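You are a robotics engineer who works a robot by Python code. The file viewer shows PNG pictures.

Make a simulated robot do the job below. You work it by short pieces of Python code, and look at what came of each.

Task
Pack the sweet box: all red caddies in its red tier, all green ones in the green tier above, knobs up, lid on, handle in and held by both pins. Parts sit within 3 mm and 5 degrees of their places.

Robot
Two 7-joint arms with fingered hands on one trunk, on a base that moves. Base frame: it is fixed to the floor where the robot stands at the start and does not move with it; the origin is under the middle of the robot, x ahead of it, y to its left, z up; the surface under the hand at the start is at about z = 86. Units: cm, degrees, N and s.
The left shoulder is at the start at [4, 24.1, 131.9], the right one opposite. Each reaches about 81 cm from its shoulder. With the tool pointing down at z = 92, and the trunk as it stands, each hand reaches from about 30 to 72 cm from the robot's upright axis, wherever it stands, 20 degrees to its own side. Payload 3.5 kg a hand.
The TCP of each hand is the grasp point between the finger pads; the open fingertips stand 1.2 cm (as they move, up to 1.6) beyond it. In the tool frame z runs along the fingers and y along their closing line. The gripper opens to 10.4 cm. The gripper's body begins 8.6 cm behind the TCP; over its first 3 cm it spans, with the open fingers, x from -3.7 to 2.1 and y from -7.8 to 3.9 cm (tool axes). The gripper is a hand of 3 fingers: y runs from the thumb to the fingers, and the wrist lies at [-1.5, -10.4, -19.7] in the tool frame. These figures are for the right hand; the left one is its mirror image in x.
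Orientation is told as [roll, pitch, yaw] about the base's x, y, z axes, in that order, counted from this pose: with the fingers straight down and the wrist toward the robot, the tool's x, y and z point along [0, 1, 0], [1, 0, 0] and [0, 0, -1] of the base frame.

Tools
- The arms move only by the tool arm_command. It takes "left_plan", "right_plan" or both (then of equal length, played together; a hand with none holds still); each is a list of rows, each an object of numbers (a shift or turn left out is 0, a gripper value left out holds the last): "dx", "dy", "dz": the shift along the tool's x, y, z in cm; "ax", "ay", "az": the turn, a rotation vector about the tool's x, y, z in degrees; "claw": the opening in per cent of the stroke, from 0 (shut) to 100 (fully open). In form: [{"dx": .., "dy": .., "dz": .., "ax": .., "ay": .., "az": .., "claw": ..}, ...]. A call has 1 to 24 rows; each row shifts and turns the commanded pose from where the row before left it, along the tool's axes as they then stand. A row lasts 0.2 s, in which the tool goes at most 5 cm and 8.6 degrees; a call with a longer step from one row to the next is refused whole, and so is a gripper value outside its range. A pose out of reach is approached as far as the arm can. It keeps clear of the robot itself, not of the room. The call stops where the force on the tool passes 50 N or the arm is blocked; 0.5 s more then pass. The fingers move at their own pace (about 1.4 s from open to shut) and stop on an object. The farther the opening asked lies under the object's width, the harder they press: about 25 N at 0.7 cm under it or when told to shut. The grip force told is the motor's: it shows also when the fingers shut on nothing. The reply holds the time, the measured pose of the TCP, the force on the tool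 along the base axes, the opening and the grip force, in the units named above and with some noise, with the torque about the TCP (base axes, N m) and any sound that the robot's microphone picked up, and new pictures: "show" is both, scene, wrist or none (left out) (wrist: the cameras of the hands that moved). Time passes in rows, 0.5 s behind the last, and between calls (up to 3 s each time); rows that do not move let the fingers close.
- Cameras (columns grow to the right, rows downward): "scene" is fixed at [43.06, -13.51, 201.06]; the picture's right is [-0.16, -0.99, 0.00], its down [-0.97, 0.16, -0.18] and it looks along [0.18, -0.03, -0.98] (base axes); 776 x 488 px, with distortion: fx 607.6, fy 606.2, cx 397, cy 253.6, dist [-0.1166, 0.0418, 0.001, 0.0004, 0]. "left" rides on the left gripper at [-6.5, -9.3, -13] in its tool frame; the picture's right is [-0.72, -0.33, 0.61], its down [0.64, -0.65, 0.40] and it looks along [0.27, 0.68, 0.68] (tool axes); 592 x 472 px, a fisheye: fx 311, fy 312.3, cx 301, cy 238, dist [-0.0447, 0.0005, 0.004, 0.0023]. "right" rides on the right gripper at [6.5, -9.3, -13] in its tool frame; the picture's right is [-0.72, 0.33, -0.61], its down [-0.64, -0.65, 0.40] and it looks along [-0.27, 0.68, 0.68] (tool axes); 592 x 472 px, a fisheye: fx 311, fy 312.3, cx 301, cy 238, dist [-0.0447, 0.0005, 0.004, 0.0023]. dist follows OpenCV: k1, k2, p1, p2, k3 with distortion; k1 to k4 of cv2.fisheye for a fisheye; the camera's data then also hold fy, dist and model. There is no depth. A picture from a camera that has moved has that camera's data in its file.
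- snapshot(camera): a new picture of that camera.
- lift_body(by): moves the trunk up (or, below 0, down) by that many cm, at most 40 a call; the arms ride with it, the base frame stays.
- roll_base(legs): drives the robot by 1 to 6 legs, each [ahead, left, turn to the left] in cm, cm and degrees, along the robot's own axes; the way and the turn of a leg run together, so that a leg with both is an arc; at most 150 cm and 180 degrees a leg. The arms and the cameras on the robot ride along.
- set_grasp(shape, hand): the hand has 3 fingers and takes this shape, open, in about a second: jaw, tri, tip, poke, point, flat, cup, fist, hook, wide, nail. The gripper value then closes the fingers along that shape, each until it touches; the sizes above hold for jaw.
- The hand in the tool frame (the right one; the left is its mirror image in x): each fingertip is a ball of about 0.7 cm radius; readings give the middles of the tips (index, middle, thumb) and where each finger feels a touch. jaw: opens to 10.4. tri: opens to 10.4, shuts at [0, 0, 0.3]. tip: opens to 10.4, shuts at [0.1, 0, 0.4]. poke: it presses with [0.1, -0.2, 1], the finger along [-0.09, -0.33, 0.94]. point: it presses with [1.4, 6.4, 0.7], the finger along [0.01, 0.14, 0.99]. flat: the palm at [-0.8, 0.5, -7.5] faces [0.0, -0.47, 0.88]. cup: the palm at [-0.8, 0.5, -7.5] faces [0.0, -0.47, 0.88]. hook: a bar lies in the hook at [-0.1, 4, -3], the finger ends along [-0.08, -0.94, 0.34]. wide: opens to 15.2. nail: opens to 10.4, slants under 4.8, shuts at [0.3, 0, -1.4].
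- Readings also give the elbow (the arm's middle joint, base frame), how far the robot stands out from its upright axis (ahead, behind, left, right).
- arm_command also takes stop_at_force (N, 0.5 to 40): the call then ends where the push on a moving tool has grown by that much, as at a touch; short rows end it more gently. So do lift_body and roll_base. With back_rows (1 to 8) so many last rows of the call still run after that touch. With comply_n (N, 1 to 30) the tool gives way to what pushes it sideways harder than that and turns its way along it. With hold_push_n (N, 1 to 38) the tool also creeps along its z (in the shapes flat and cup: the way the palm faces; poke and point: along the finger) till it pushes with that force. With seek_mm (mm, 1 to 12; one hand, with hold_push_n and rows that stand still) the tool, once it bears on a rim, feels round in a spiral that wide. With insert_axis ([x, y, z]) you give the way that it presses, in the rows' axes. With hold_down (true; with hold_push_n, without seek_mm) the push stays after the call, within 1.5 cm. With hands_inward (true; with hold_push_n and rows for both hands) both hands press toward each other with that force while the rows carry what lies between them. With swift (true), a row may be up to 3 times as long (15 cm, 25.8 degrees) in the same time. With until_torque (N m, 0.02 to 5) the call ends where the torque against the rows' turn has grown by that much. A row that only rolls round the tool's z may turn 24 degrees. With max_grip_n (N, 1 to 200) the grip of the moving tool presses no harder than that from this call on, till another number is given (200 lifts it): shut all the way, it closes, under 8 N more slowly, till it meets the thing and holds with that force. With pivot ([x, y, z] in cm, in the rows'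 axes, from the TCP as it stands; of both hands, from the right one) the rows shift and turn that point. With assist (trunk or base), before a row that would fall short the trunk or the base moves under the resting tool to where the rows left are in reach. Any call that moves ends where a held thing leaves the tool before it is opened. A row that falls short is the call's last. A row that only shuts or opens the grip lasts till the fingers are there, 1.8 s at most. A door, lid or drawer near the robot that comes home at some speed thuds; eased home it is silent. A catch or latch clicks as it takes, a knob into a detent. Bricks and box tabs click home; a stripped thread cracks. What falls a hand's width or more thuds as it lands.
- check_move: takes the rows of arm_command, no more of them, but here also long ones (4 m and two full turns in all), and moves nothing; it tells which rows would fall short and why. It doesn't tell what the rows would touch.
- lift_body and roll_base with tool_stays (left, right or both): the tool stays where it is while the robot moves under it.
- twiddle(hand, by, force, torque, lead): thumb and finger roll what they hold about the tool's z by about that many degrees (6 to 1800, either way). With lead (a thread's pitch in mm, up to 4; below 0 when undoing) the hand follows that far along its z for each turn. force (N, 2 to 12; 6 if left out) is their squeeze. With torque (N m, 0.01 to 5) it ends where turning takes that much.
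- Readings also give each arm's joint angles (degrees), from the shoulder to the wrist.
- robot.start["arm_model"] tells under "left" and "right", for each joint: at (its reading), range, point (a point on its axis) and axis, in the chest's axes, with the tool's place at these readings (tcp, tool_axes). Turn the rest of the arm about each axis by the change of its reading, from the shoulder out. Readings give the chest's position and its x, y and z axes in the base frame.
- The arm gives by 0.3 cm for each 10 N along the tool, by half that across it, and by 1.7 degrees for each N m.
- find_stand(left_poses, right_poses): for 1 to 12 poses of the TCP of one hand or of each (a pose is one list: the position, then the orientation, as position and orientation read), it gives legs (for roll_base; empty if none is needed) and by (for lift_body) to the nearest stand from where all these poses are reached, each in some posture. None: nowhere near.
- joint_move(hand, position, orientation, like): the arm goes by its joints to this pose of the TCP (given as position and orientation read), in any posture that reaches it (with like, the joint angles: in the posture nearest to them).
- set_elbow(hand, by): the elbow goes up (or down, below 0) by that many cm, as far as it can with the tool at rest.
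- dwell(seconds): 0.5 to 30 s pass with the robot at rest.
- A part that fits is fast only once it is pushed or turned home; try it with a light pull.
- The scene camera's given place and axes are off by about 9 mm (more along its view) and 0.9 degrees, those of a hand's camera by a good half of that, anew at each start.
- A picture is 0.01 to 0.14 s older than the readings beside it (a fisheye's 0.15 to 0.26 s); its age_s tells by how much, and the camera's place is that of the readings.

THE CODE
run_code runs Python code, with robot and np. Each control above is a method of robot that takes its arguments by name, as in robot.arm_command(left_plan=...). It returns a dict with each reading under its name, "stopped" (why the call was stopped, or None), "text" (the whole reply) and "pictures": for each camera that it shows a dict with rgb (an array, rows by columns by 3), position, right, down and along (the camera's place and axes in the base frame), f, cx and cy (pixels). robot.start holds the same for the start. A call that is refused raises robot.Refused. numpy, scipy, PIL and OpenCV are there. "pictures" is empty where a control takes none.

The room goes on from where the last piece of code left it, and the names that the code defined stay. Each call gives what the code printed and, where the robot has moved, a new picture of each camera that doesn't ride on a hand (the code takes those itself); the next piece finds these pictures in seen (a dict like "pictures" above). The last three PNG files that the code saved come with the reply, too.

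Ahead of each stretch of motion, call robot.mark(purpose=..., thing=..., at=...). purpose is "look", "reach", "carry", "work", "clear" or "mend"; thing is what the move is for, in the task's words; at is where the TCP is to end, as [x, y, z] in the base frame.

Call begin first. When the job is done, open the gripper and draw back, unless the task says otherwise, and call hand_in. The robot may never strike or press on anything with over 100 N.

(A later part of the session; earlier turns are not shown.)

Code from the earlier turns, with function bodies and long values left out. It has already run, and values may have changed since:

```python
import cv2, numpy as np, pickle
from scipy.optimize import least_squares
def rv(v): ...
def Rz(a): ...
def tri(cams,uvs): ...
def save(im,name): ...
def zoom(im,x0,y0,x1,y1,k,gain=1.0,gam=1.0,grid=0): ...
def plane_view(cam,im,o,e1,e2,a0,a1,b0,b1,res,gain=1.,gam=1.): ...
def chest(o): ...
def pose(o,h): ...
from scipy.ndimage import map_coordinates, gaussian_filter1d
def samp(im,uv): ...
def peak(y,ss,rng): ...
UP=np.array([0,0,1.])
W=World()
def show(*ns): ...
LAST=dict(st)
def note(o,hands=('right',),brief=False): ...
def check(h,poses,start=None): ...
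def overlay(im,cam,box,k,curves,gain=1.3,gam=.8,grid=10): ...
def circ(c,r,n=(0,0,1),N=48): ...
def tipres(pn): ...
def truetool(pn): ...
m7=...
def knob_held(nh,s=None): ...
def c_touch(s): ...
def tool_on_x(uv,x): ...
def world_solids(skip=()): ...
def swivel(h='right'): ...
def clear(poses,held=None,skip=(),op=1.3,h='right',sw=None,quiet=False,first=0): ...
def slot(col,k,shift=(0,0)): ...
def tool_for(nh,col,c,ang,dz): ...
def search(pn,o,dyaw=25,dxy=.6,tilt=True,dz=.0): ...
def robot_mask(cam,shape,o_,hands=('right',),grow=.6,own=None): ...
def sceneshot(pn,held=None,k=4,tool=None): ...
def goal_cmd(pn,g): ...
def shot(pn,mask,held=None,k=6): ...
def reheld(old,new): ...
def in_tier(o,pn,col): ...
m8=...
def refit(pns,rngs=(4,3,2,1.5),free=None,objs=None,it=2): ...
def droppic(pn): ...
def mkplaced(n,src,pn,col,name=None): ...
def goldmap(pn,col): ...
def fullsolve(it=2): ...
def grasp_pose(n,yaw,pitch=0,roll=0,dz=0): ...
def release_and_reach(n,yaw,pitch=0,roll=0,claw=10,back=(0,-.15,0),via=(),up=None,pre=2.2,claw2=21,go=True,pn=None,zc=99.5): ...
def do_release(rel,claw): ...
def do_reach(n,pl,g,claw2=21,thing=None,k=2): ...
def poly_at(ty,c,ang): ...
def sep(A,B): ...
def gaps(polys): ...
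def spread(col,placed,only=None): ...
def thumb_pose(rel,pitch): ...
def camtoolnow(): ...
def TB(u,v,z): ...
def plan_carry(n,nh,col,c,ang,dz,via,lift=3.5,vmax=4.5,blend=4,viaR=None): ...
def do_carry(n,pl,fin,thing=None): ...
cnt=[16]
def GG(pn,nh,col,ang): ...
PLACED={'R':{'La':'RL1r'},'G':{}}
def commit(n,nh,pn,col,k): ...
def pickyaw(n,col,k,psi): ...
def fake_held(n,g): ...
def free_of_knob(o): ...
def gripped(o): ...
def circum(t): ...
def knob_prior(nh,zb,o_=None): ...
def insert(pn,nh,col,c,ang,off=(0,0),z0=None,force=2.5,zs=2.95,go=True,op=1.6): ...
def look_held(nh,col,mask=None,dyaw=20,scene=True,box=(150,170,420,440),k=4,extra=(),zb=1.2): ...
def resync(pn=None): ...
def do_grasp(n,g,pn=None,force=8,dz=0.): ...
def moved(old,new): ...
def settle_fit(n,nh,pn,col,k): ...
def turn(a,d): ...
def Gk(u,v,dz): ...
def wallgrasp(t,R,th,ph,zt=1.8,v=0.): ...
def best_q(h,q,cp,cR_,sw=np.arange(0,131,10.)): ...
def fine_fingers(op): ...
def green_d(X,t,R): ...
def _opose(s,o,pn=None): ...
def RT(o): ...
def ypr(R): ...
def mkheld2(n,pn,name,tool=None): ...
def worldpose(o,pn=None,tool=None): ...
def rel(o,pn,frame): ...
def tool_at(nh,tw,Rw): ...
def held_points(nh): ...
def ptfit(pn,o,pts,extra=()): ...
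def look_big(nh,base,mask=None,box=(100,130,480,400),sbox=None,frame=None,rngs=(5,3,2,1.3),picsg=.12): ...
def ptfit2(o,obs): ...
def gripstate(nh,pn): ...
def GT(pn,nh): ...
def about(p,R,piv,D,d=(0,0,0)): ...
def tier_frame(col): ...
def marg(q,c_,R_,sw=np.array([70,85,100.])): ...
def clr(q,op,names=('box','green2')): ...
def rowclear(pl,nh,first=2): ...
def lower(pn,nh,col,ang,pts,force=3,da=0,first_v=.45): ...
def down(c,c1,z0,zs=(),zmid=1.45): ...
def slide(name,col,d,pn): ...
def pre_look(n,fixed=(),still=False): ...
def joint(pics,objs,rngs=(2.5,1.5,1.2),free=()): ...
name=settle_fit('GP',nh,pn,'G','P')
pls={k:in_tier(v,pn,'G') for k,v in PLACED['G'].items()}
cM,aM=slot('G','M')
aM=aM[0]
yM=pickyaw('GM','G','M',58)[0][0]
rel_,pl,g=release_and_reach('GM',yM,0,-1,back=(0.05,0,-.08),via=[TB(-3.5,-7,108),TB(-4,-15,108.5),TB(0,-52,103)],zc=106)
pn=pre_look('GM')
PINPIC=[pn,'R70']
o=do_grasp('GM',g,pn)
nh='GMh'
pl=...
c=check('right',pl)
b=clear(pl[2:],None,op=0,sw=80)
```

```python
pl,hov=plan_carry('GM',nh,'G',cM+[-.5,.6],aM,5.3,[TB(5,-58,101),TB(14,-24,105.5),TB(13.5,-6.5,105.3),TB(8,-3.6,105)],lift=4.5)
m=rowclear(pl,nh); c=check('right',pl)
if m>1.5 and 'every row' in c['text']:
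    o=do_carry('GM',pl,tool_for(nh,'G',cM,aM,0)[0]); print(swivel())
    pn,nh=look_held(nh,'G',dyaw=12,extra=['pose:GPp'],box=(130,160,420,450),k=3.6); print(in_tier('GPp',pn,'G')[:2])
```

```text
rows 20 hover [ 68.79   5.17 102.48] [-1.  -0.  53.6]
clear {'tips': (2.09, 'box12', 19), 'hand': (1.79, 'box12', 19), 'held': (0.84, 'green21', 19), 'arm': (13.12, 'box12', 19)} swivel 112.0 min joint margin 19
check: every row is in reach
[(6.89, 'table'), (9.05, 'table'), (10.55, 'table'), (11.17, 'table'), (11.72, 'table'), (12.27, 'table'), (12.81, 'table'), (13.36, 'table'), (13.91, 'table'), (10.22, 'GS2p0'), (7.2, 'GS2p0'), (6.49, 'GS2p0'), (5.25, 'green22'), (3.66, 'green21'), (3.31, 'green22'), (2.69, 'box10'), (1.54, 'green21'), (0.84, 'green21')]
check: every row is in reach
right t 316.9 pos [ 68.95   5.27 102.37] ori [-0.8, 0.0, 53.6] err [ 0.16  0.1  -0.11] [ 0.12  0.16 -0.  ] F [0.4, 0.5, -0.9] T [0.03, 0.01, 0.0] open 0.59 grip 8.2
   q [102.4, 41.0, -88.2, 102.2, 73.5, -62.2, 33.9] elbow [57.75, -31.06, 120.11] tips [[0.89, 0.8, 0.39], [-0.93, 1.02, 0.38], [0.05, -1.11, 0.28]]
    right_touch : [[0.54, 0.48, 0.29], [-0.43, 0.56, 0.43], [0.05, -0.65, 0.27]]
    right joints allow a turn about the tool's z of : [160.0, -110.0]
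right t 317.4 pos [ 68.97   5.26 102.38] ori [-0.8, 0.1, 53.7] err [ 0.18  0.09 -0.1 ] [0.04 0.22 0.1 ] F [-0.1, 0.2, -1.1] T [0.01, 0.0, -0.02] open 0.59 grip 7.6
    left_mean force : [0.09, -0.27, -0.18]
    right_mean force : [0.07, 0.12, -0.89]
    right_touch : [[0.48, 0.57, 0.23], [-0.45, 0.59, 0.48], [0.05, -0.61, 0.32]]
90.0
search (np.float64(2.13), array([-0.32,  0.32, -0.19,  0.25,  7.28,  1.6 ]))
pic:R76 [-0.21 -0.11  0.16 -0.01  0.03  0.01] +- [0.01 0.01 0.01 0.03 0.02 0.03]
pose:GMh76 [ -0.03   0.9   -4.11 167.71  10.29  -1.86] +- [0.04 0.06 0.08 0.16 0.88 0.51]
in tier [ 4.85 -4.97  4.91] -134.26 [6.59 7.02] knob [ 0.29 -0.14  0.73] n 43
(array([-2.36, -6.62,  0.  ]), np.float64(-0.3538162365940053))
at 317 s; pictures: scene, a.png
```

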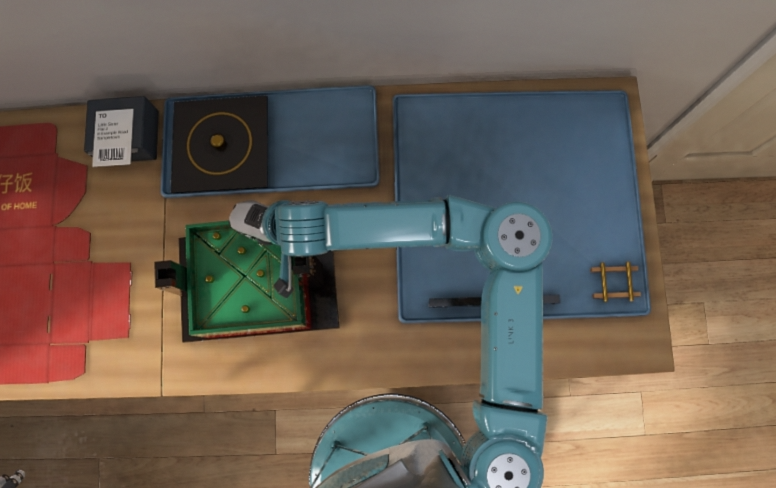

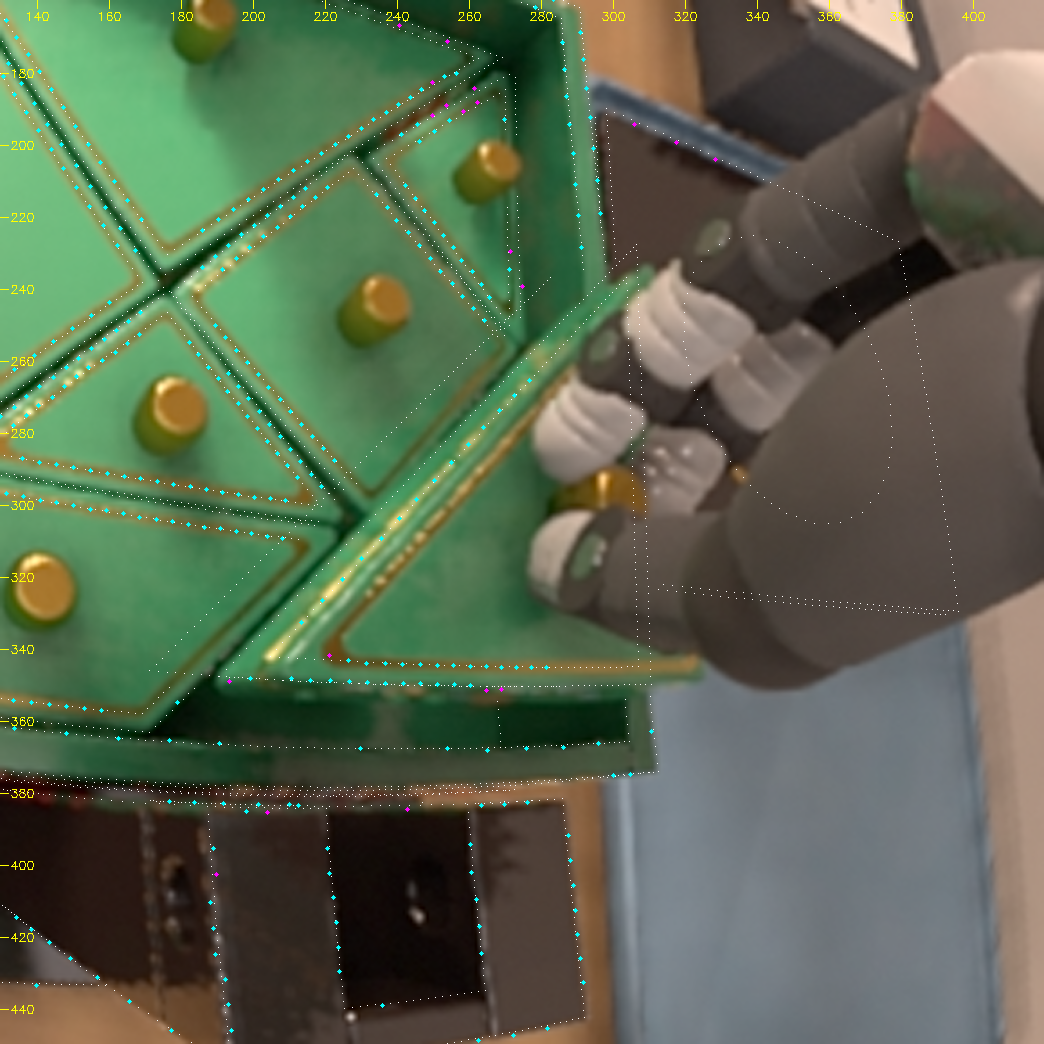

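```python
W.v['pose:'+nh]=W.v['pose:GMh'].copy()
print(ptfit2(nh,{pn:[((6.,-1.99,2.54),(207,346)),((6.,-1.99,0),(190,348.5)),((-6.,-1.99,2.54),(311,234)),((0,4.05,2.54),(325,348))]}))
W.sg['pose:'+nh][:]=[.5,.5,.2,5,3,3]; show('pose:'+nh); print(in_tier(nh,pn,'G'),knob_held(nh))
refit([pn],(1.5,1.2),free=['pose:'+nh],objs=[nh]); show('pose:'+nh); print(in_tier(nh,pn,'G'),knob_held(nh),len(W.obs[(pn,nh)]['e']))
save(W.draw(pn,(170,220,340,370),6.5,1.5,.75),'a.png')
```

```text
[ 0.1 -0.4 -0.1  0.7  0.4 -0.  -0.4 -0.3  0.1 -0.1 -0.2  0.   0.1  0. ]
pose:GMh76 [  0.4   -0.2   -4.26 167.25   2.65   0.4 ] +- [0.04 0.06 0.08 0.16 0.88 0.51]
(array([ 6.01, -5.19,  4.77]), np.float64(-134.74342748497244), array([0.62, 1.74])) [-0.36  0.42  0.83]
pose:GMh76 [  0.03   0.04  -3.85 167.55   2.48   2.01] +- [0.08 0.02 0.08 0.18 0.29 1.05]
(array([ 5.61, -5.38,  5.19]), np.float64(-134.4444419854451), array([-0.83,  2.44])) [-0.11  0.15  0.41] 39
at 317 s; pictures: a.png
```

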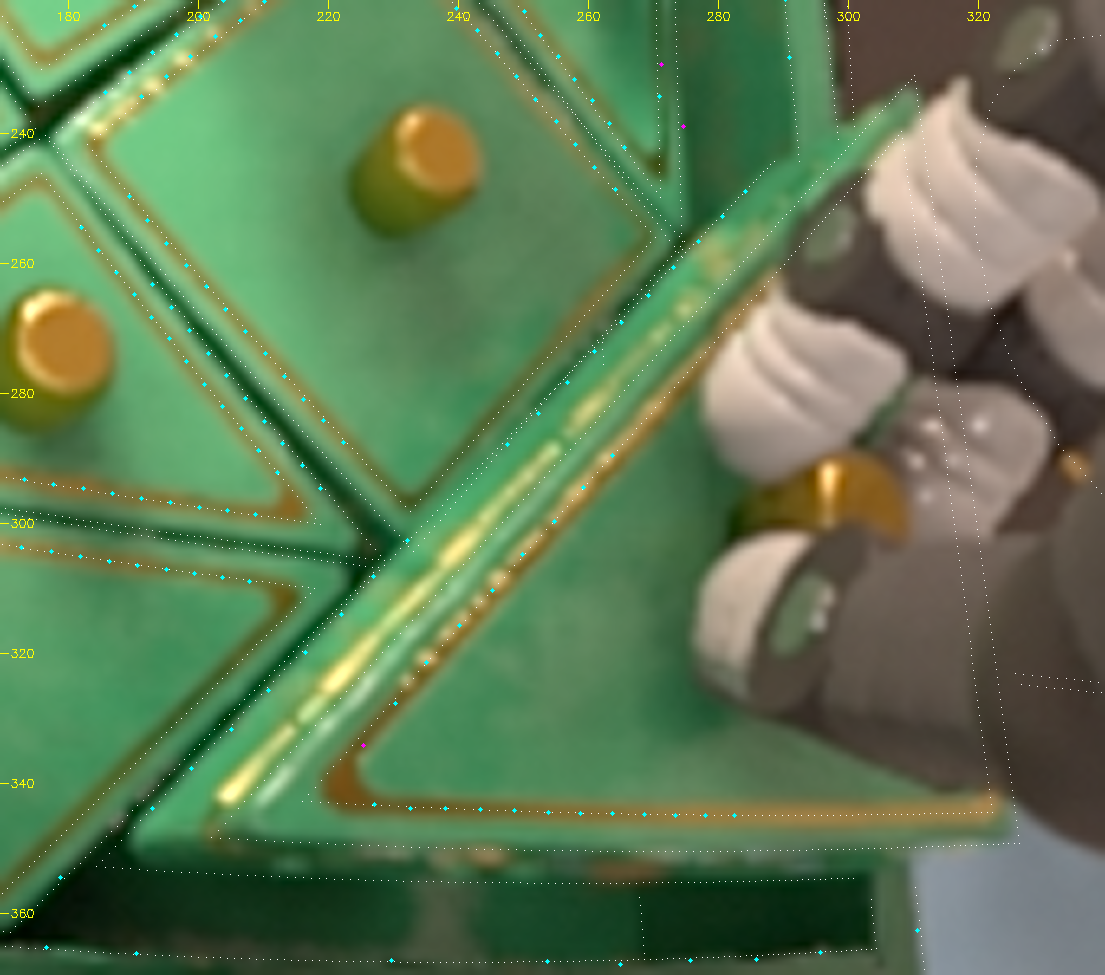

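```python
pts=[(5.68,-5.62,4.8),(5.72,-5.7,4.4),(5.85,-5.85,3.95),(5.97,-5.97,3.5),(6.03,-6.03,3.1),(6.04,-6.04,2.8),(6.04,-6.04,2.58),(6.04,-6.04,2.35),(6.03,-6.03,2.0),(6.02,-6.02,1.5),(6.,-6.,1.0),(5.99,-5.99,.55)]+[(5.99,-5.99,z) for z in(.25,.1,-.03,-.15,-.27,-.39,-.5)]
o=lower(pn,nh,'G',aM,pts)
pn,nh=look_held(nh,'G',dyaw=0,zb=1.3,box=(130,160,420,450),k=3.6)
```

```text
right t 322.1 pos [69.08  4.73 97.03] ori [-2.5, -1.9, 53.2] err [0.12 0.24 0.25] [0.   0.17 0.1 ] F [0.0, 0.3, 0.4] T [-0.03, 0.05, 0.0] open 0.64 grip 8.2
    right_touch : [[0.48, 0.58, 0.38], [-0.52, 0.71, 0.27], [0.04, -0.62, 0.32]]
    right joints allow a turn about the tool's z of : [170.0, -120.0]
    stopped in row 20 (right hand) : the force on the tool changed by as much as was asked; the commanded pose now lies on the row's line, as far along as the tool got
   STOPPED: stopped in row 20 (right hand): the force on the tool changed by as much as was asked; the commanded pose now lies on the row's line, as far along as the tool got
right t 322.6 pos [69.09  4.72 97.03] ori [-2.3, -2.0, 53.3] err [ 0.01 -0.01  0.  ] [0.2  0.1  0.11] F [0.9, 0.2, 1.6] T [0.02, 0.0, 0.0] open 0.64 grip 8.2
    left_mean force : [0.21, -0.15, 0.09]
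    right_mean force : [-0.03, -0.01, 0.36]
    right_touch : [[0.51, 0.62, 0.43], [-0.51, 0.79, 0.3], [0.12, -0.67, 0.35]]
pic:R77 [-0.01  0.03  0.27 -0.03  0.1  -0.04] +- [0.01 0.01 0.01 0.02 0.02 0.02]
pose:GMh77 [  0.05   0.07  -3.82 168.09   2.47   2.34] +- [0.11 0.13 0.08 0.31 2.44 1.7 ]
in tier [ 5.88 -5.95 -0.03] -134.46 [-0.35  0.19] knob [-0.08  0.19  0.39] n 20
at 323 s; pictures: scene, a.png
```

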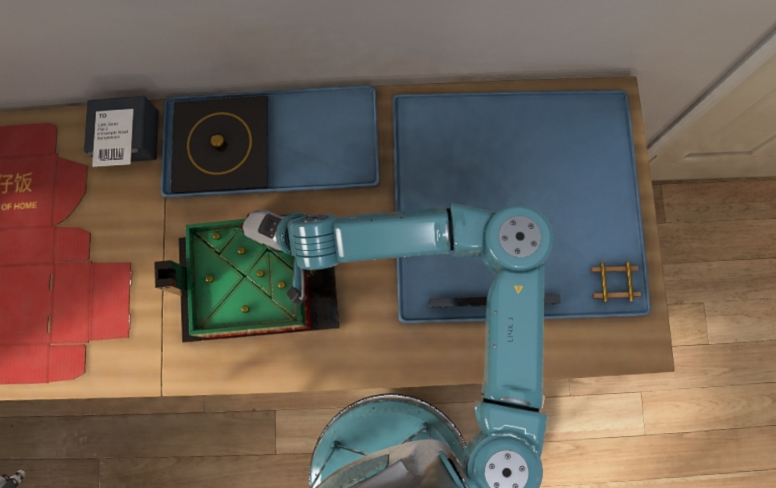

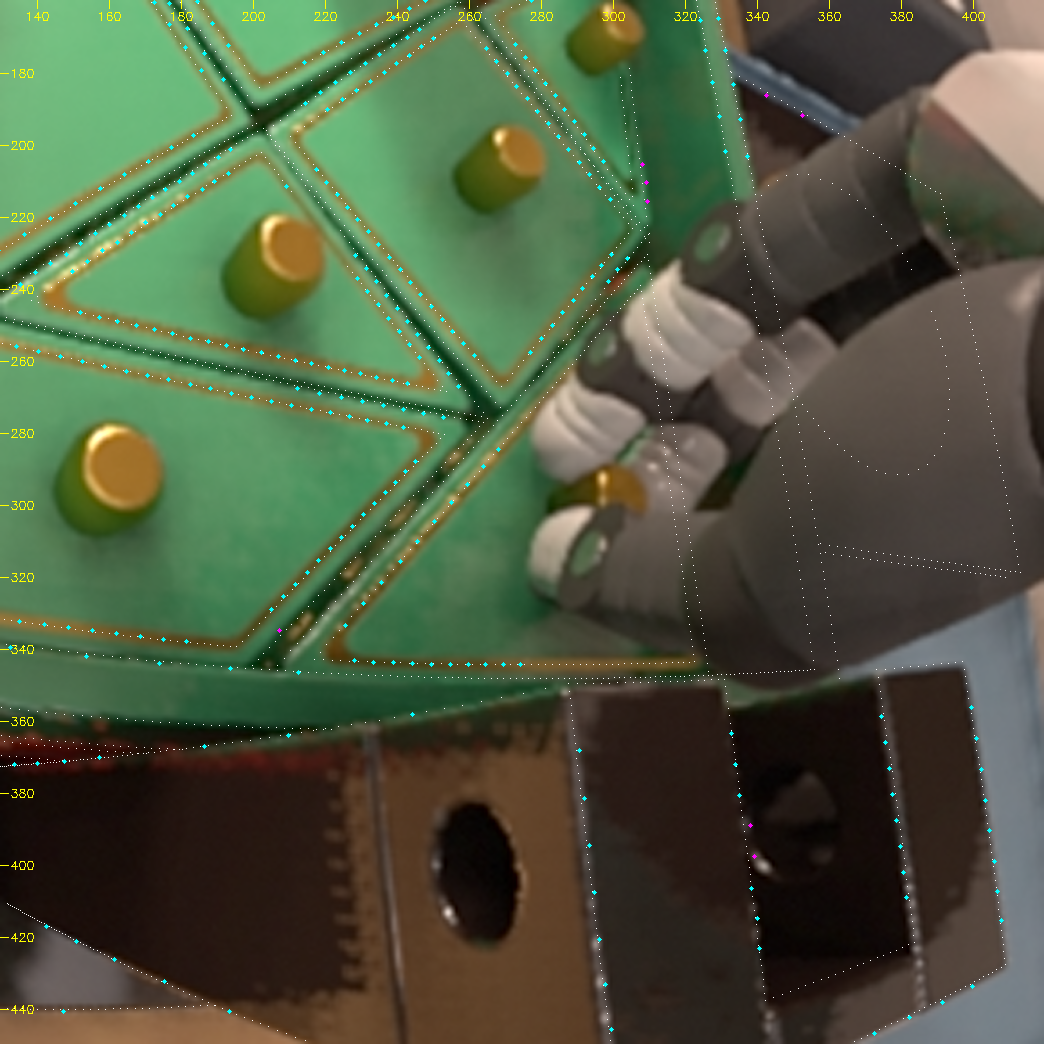

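```python
name=settle_fit('GM',nh,pn,'G','M')
joint(['R76','R77'],list(PLACED['G'].values()))
tl,Rl=W.opose('lid'); print(tl,W.v['lid'])
def knobcurves(r1,z1,r2,z2,z3): return [(circ(tl+[0,0,W.v['lid'][2]],r1),(0,255,255)),(circ(tl+[0,0,z1],r1),(0,255,255)),(circ(tl+[0,0,z2],r2),(255,0,255))]
ims=[]
for p in('R40','R41','R44','R45','R63','R60'):
    c=W.cam(p); u=c.proj(tl+[0,0,2.2]).astype(int); ims.append(overlay(W.pic[p]['im'],c,(u[0]-22,u[1]-22,u[0]+22,u[1]+22),9,knobcurves(1.,3.1,1.25,3.25,3.6),1.8,.7))
save(np.vstack([np.hstack(ims[:3]),np.hstack(ims[3:])]),'a.png')
```

```text
GMp (array([ 5.87, -5.93,  0.  ]), np.float64(-134.3953337080092)) nominal (array([ 6.01, -6.01]), [-135]) 20
La GL1p dev [-0.14  0.19] 0.24 deg -0.2 [0.01 0.01]
Lb GL2p dev [-0.02  0.08] 0.09 deg -0.8 [0.   0.01]
Se GS2p dev [-0.01  0.03] 0.03 deg -0.1 [0.01 0.01]
Q GSqp dev [-0.11  0.16] 0.2 deg 3.0 [0.01 0.01]
Sc GS1p dev [-0.03  0.05] 0.06 deg -0.1 [0.01 0.  ]
P GPp dev [-0.16  0.16] 0.22 deg -0.3 [0.01 0.  ]
M GMp dev [-0.16  0.09] 0.18 deg 0.6 [0.01 0.01]
[92.82 14.95 86.7 ] [9.62 0.39 1.15 6.43 1.3  3.8 ]
at 323 s; pictures: a.png
```

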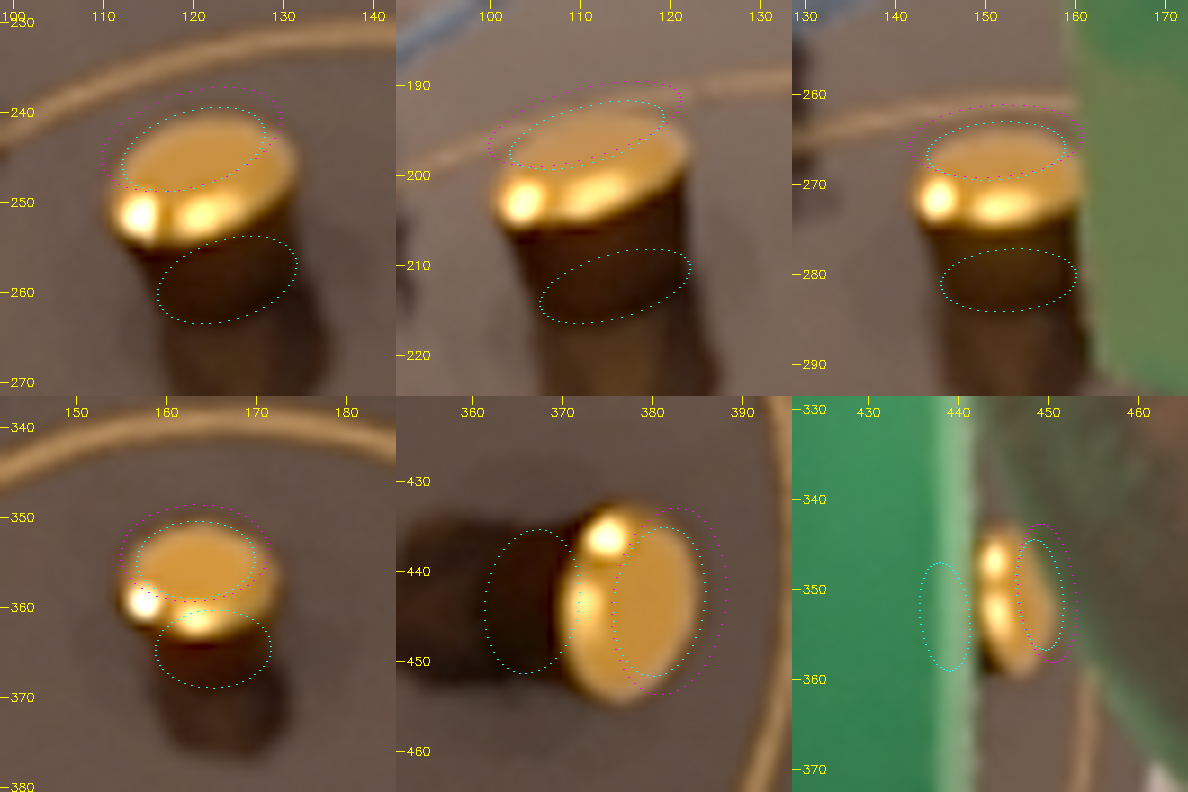

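```python
print(PINPIC)
save(zoom(W.pic['R74']['im'],70,150,250,330,6,1.2,.85,10),'a.png'); save(zoom(W.pic['R75']['im'],80,130,270,320,6,1.2,.85,10),'b.png'); save(zoom(W.pic['R70']['im'],310,365,430,472,9,1.2,.85,10),'c.png')
```

```text
['R74', 'R70', 'R75']
at 323 s; pictures: a.png, b.png, c.png
```

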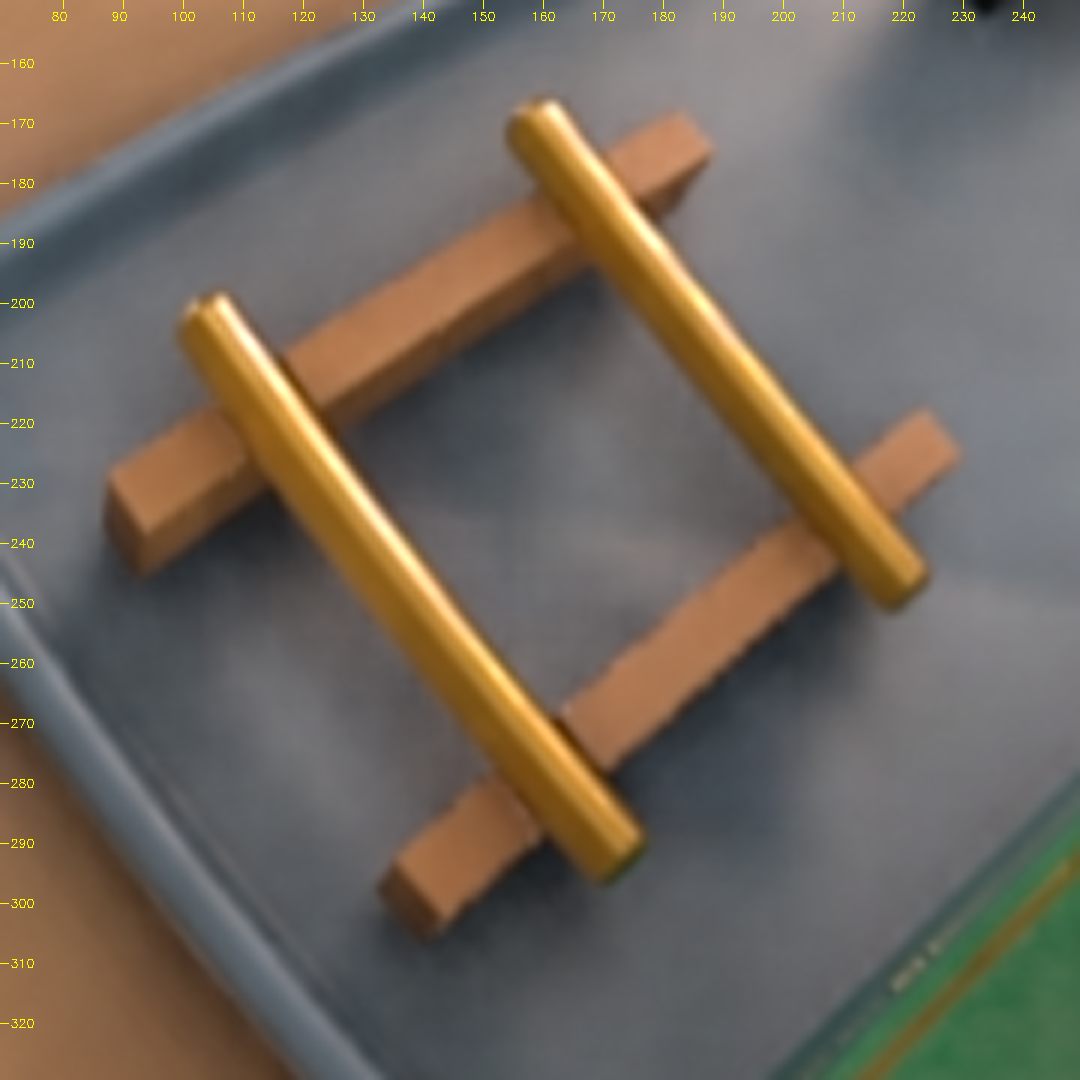

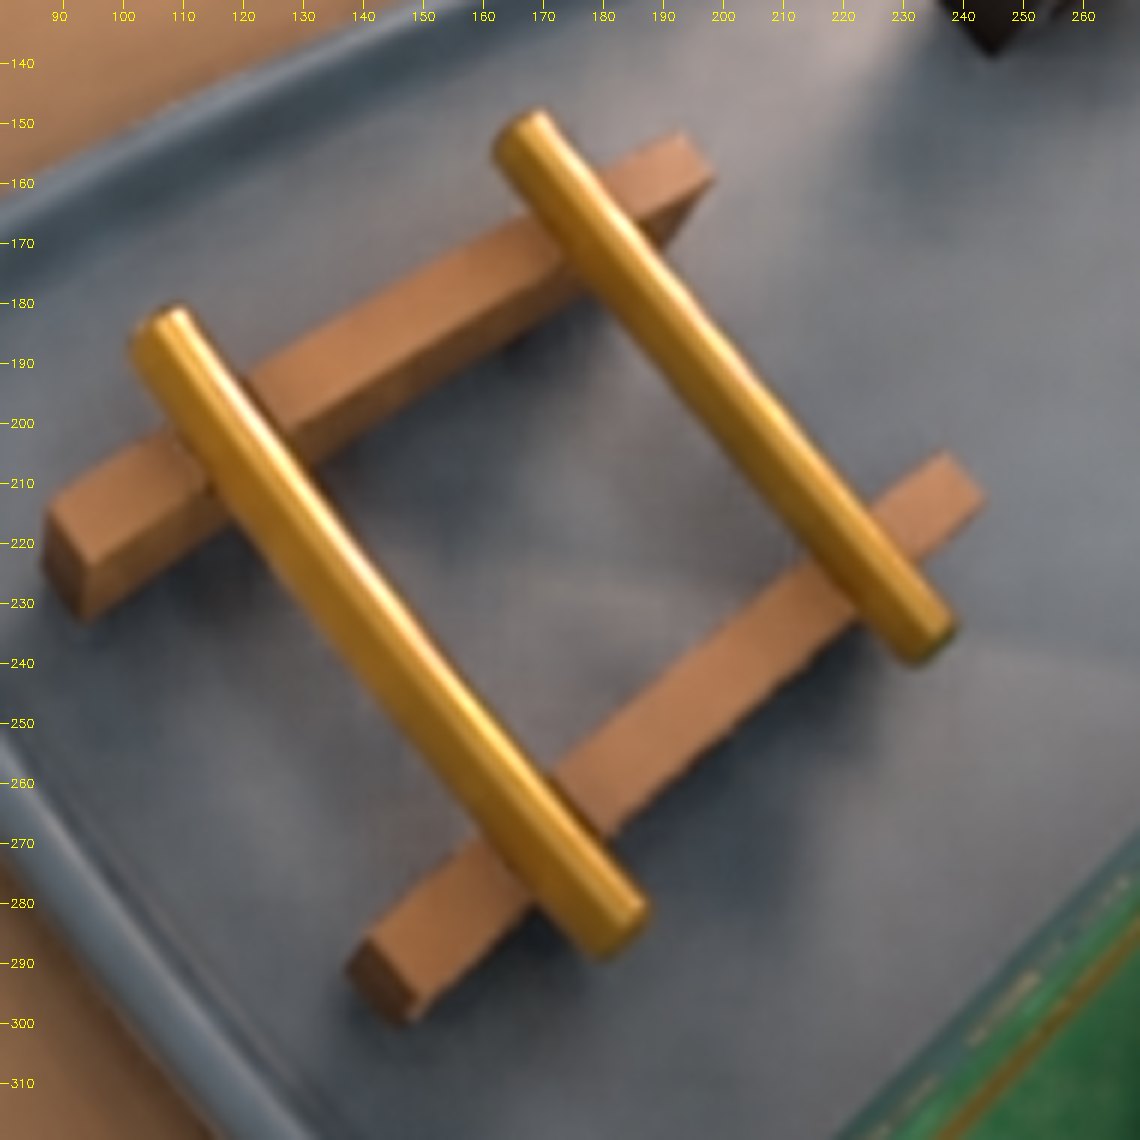

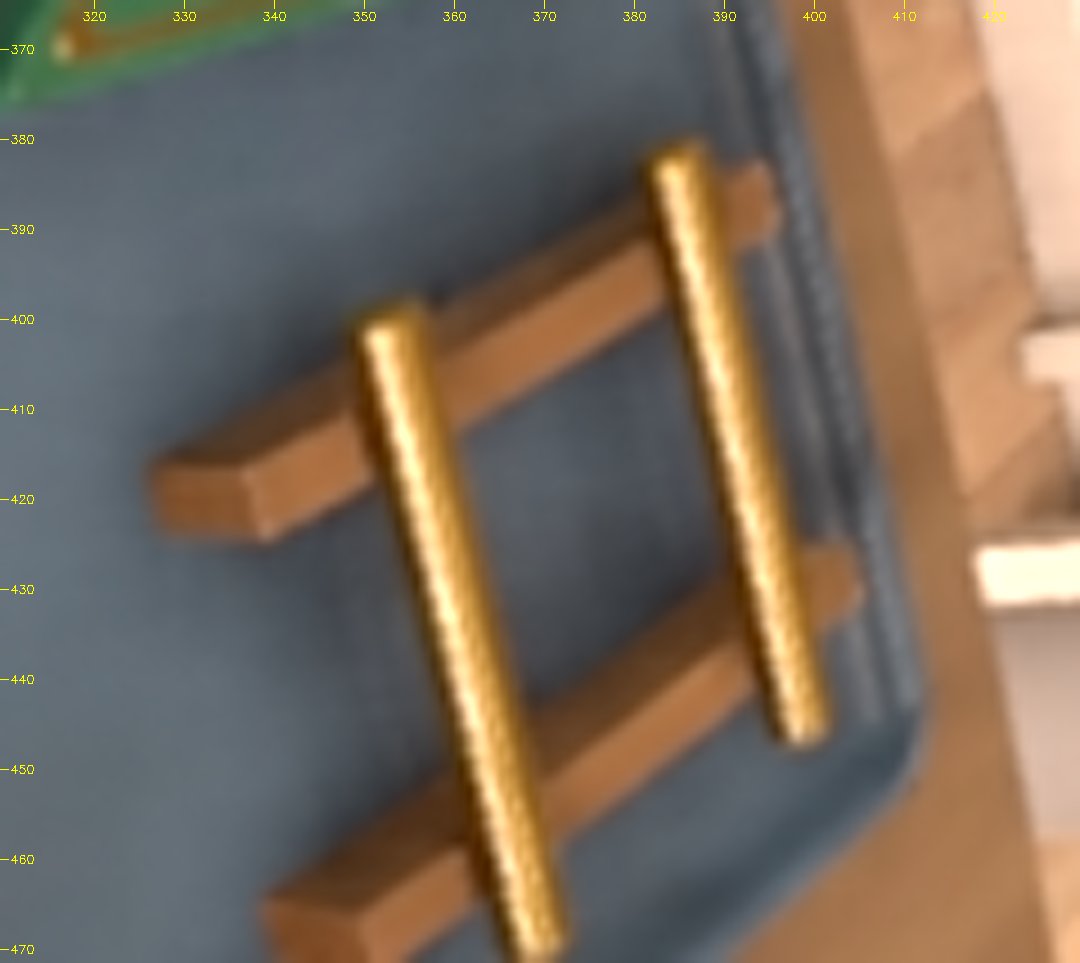

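```python
def cyl_sil(c,A,B,r,ts):
    """silhouette points of a cylinder seen from camera c: (2,n,3)"""
    d=(B-A)/np.linalg.norm(B-A); X=A+(B-A)*np.asarray(ts)[:,None]; w=c.t-X; w=w-(w@d)[:,None]*d; D=np.linalg.norm(w,axis=1,keepdims=True); w/=D; s=np.cross(d,w); k=r/D
    return np.stack([X+r*(k*w+sg*np.sqrt(1-k*k)*s) for sg in(1,-1)])
def yellow(prof): 
    return (prof[...,0]*.4+prof[...,1]*.6-prof[...,2])/(prof.sum(-1)+40)*100
def edge_at(im,uv,n,rng=2.5,tan=None,sig=yellow):
    ss=np.arange(-rng-2.5,rng+2.51,.1); tt=np.array([-1.5,0,1.5]) if tan is not None else np.array([0.]); tan=np.zeros(2) if tan is None else tan
    prof=samp(im,uv+ss[None,:,None]*n+tt[:,None,None]*tan).mean(0); y=-gaussian_filter1d(sig(prof),4,order=1)*10; return peak(y,ss,rng)
def cyl_obs(c,im,A,B,r,ts,mask=None,rng=2.5,thr=2.):
    S=cyl_sil(c,A,B,r,ts); uv=c.proj(S); out=[]
    for s in(0,1):
        for i,t in enumerate(ts):
            u=uv[s,i]
            if u.min()<6 or u[0]>im.shape[1]-7 or u[1]>im.shape[0]-7 or (mask is not None and mask[int(u[1]),int(u[0])]): continue
            tn=c.proj(S[s,i]+(B-A)*.01)-u; tn/=np.linalg.norm(tn); n=np.array([tn[1],-tn[0]]); n*=np.sign(n@(u-uv[1-s,i]))
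            e=edge_at(im,u,n,rng,tn)
            if e is not None and e[1]>thr: out.append((s,t,*(u+e[0]*n),*n))
    return np.array(out).reshape(-1,6)
def cyl_res(c,A,B,r,ob):
    if not len(ob): return np.zeros(0)
    S=cyl_sil(c,A,B,r,ob[:,1]); X=S[ob[:,0].astype(int),np.arange(len(ob))]; return ((c.proj(X)-ob[:,2:4])*ob[:,4:6]).sum(1)
def pin_ends(x,L): 
    d=Rz(x[3])@rv([0,x[4],0])@[1,0,0]; return x[:3]-d*L/2,x[:3]+d*L/2
ENDS={'A':{'R74':((158,168.5),(221,248)),'R75':((166,151.5),(235.5,237)),'R70':((369.5,471),(353,400))},'B':{'R74':((103.5,201),(173,293.5)),'R75':((106,184),(183.5,285)),'R70':((398.5,446),(384.5,381.5))}}
PIN={}
for k,E in ENDS.items():
    P=[tri([W.cam(p) for p in E],[E[p][i] for p in E]) for i in(0,1)]; d=P[1]-P[0]; print(k,P,np.linalg.norm(d))
    x=np.r_[(P[0]+P[1])/2,np.degrees(np.arctan2(d[1],d[0])),0,.35,np.linalg.norm(d)]
    ts=np.r_[np.linspace(.27,.73,10),.05,.95]
    for rng in(3,1.5):
        ob={p:cyl_obs(W.cam(p),W.pic[p]['im'],*pin_ends(x,x[6]),x[5],ts,rng=rng) for p in('R74','R75','R70','S76','S77')}
        def f(x):
            A,B=pin_ends(x,x[6]); r=[cyl_res(W.cam(p),A,B,x[5],o_)/(.3 if p[0]=='R' else .6) for p,o_ in ob.items()]
            return np.r_[np.concatenate(r),np.concatenate([(W.cam(p).proj(np.array([A,B]))-E[p]).ravel()/1. for p in E]),x[4]/.3]
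        s=least_squares(f,x,loss='soft_l1'); x=s.x
    print(k,x,np.median(np.abs(s.fun)).round(2),{p:len(o_) for p,o_ in ob.items()}); PIN[k]=x
def pincurves(c,x,r=None,L=None):
    r=r or x[5]; A,B=pin_ends(x,L or x[6]); S=cyl_sil(c,A,B,r,np.linspace(0,1,40)); return [(S[0],(0,255,255)),(S[1],(0,255,255)),(circ(A,r,B-A,24),(255,0,255)),(circ(B,r,B-A,24),(255,0,255))]
for p,box,kk,fn in(('R75',(80,130,270,320),6,'a.png'),('R70',(310,365,430,472),9,'b.png'),('S77',(580,250,650,315),14,'c.png')):
    c=W.cam(p); save(overlay(W.pic[p]['im'],c,box,kk,pincurves(c,PIN['A'])+pincurves(c,PIN['B']),1.2,.85),fn)
```

```text
A [array([ 48.39, -53.17,  88.2 ]), array([ 55.76, -54.36,  88.24])] 7.461719734304732
A [ 52.09 -53.74  88.2   -8.81   0.12   0.4    7.46] 0.55 {'R74': 24, 'R75': 23, 'R70': 22, 'S76': 24, 'S77': 24}
B [array([ 47.68, -58.15,  88.2 ]), array([ 55.05, -59.33,  88.2 ])] 7.458063255684717
B [ 51.35 -58.71  88.2   -8.93   0.1    0.41   7.45] 0.65 {'R74': 23, 'R75': 24, 'R70': 24, 'S76': 24, 'S77': 24}
at 323 s; pictures: a.png, b.png, c.png
```

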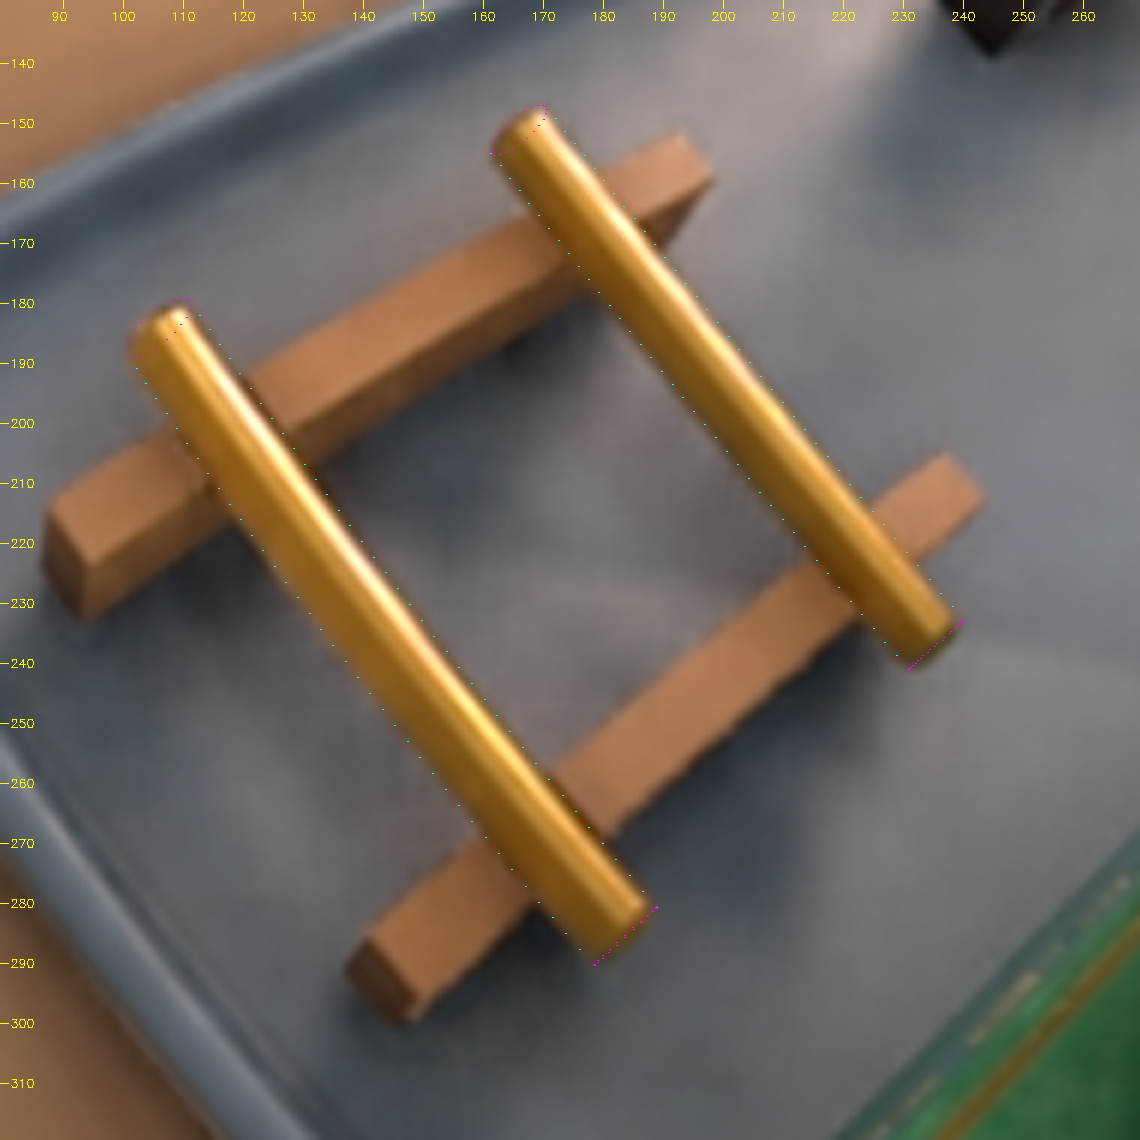

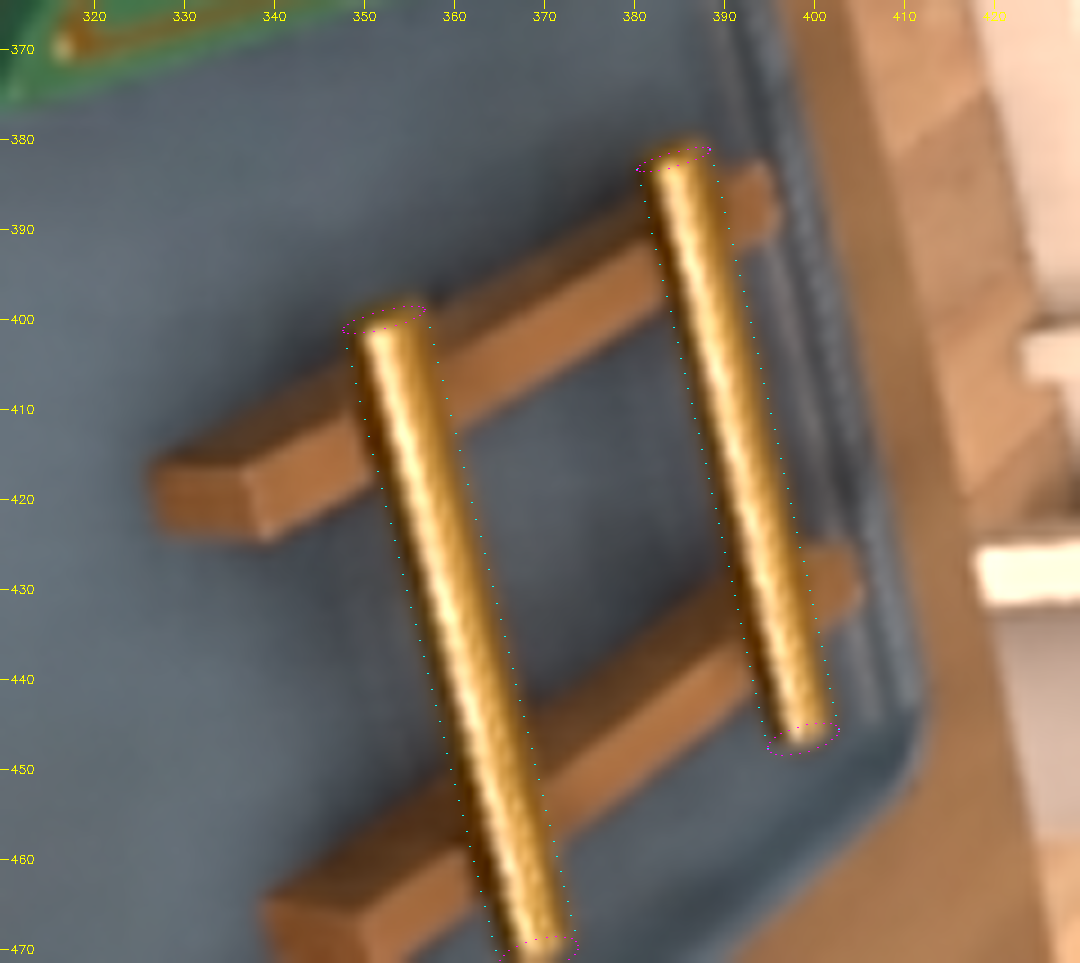

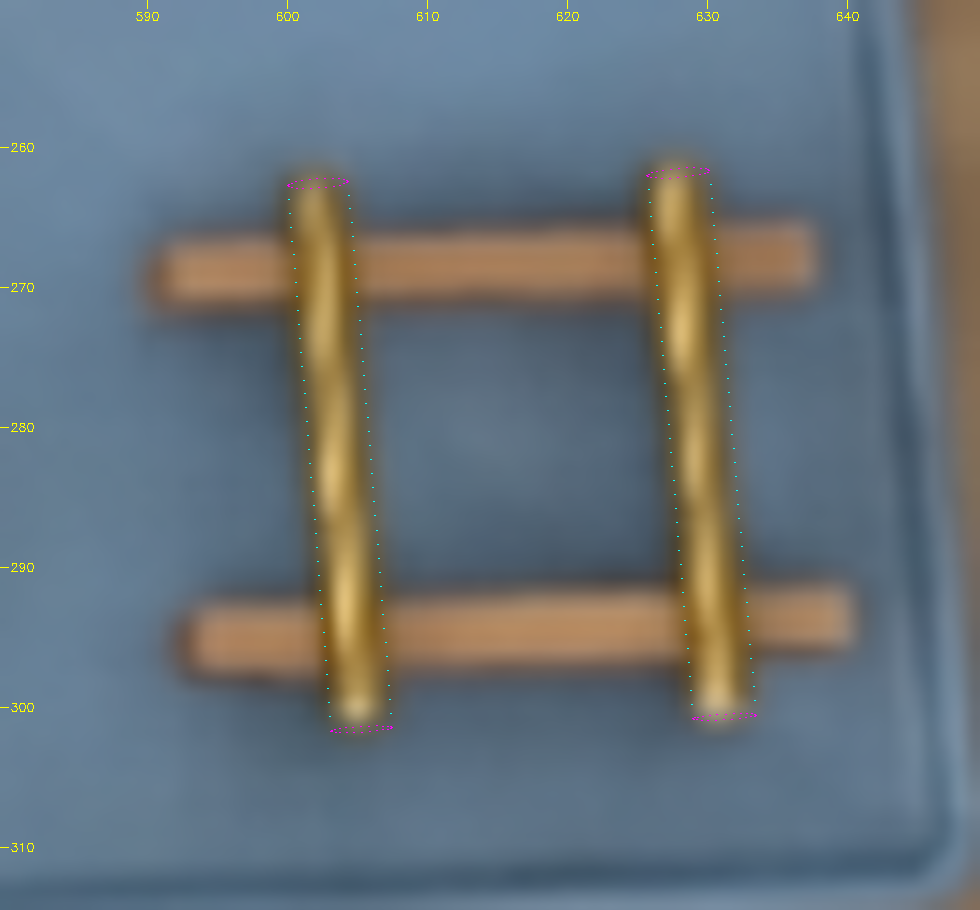

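```python
tb,Rb=W.opose('box')
def faceview(p,o,e1,e2,a0,a1,b0,b1,res=110,gain=2.2,gam=.65):
    im=plane_view(W.cam(p),W.pic[p]['im'],o,e1,e2,a0,a1,b0,b1,res,gain,gam)
    for a in np.arange(np.ceil(a0*2)/2,a1,.5):
        X=int((a-a0)*res); cv2.line(im,(X,0),(X,8),(255,255,0)); cv2.putText(im,'%g'%a,(X-12,20),0,.35,(255,255,0))
    for b in np.arange(np.ceil(b0*2)/2,b1,.5):
        Y=int((b-b0)*res); cv2.line(im,(0,Y),(8,Y),(255,255,0)); cv2.putText(im,'%g'%-b,(10,Y+4),0,.35,(255,255,0))
    cv2.putText(im,p,(40,im.shape[0]-8),0,.5,(255,255,255)); return im
o_=tb+Rb@[-2.14,0,0]
L=[faceview(p,o_,-Rb[:,1],-UP,-13.1,-9.7,-19,-15.8) for p in('R57','R56','R52')]
Rr=[faceview(p,o_,-Rb[:,1],-UP,9.7,13.1,-19,-15.8) for p in('R77','R68','R69')]
save(np.vstack([np.hstack(L),np.hstack(Rr)]),'a.png')
tr,Rr_=W.opose('bar'); print(tr,W.v['pose:bar'],W.v['bar'])
cand=[]
for n_,P in W.pic.items():
    if P['cam']=='scene' or not P['objs']: continue
    c=W.cam(n_)
    for e in(1,-1):
        X=tr+Rr_@[0,e*11.3,1]; d=c.t-X; uv=c.proj(X); dl=Rr_.T@d
        if -d@c.R[:,2]>0 and 12<uv[0]<580 and 12<uv[1]<460 and not(P['mask'] is not None and P['mask'][int(uv[1]),int(uv[0])]): cand.append((round(abs(dl[0])/np.linalg.norm(d)**2*100,2),n_,e,np.sign(dl[0]),round(np.linalg.norm(d))))
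print(sorted(cand)[::-1][:14])
```

```text
[ 52.28 -32.51  86.7 ] [ 52.28 -32.51   0.    -8.67   0.     0.  ] [ 0.75 12.17  2.14]
[(np.float64(2.09), 'R58', 1, np.float64(1.0), 27), (np.float64(2.02), 'R27', 1, np.float64(1.0), 25), (np.float64(1.95), 'R36', -1, np.float64(1.0), 34), (np.float64(1.42), 'R64', 1, np.float64(1.0), 26), (np.float64(1.09), 'R0', -1, np.float64(-1.0), 49), (np.float64(0.99), 'R61', -1, np.float64(1.0), 19), (np.float64(0.93), 'R0', 1, np.float64(-1.0), 53), (np.float64(0.81), 'R75', -1, np.float64(1.0), 28), (np.float64(0.79), 'R32', 1, np.float64(-1.0), 22), (np.float64(0.71), 'R74', -1, np.float64(1.0), 30), (np.float64(0.67), 'L0', 1, np.float64(-1.0), 52), (np.float64(0.35), 'R61', 1, np.float64(1.0), 32), (np.float64(0.32), 'R2', 1, np.float64(-1.0), 29), (np.float64(0.28), 'R75', 1, np.float64(1.0), 48)]
at 323 s; pictures: a.png
```

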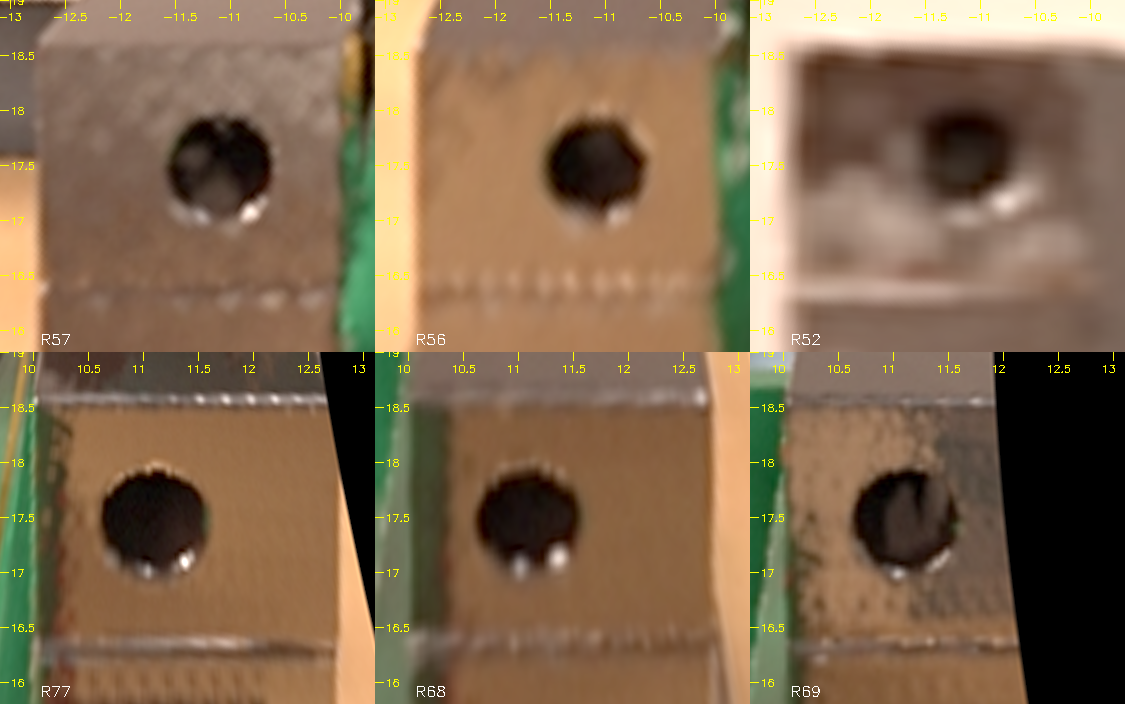

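```python
ims=[]
for p,e in(('R58',1),('R27',1),('R64',1),('R36',-1),('R61',-1),('R75',-1)):
    o_=tr+Rr_@[.75,0,0]; a0=9.4 if e>0 else -12.8
    ims.append(faceview(p,o_,Rr_[:,1],-UP,a0,a0+3.4,-2.7,.5,gain=3,gam=.6))
save(np.vstack([np.hstack(ims[:3]),np.hstack(ims[3:])]),'a.png')
save(W.draw('R61',(60,120,340,300),4,1.6,.7),'b.png')
```

```text
at 323 s; pictures: a.png, b.png
```

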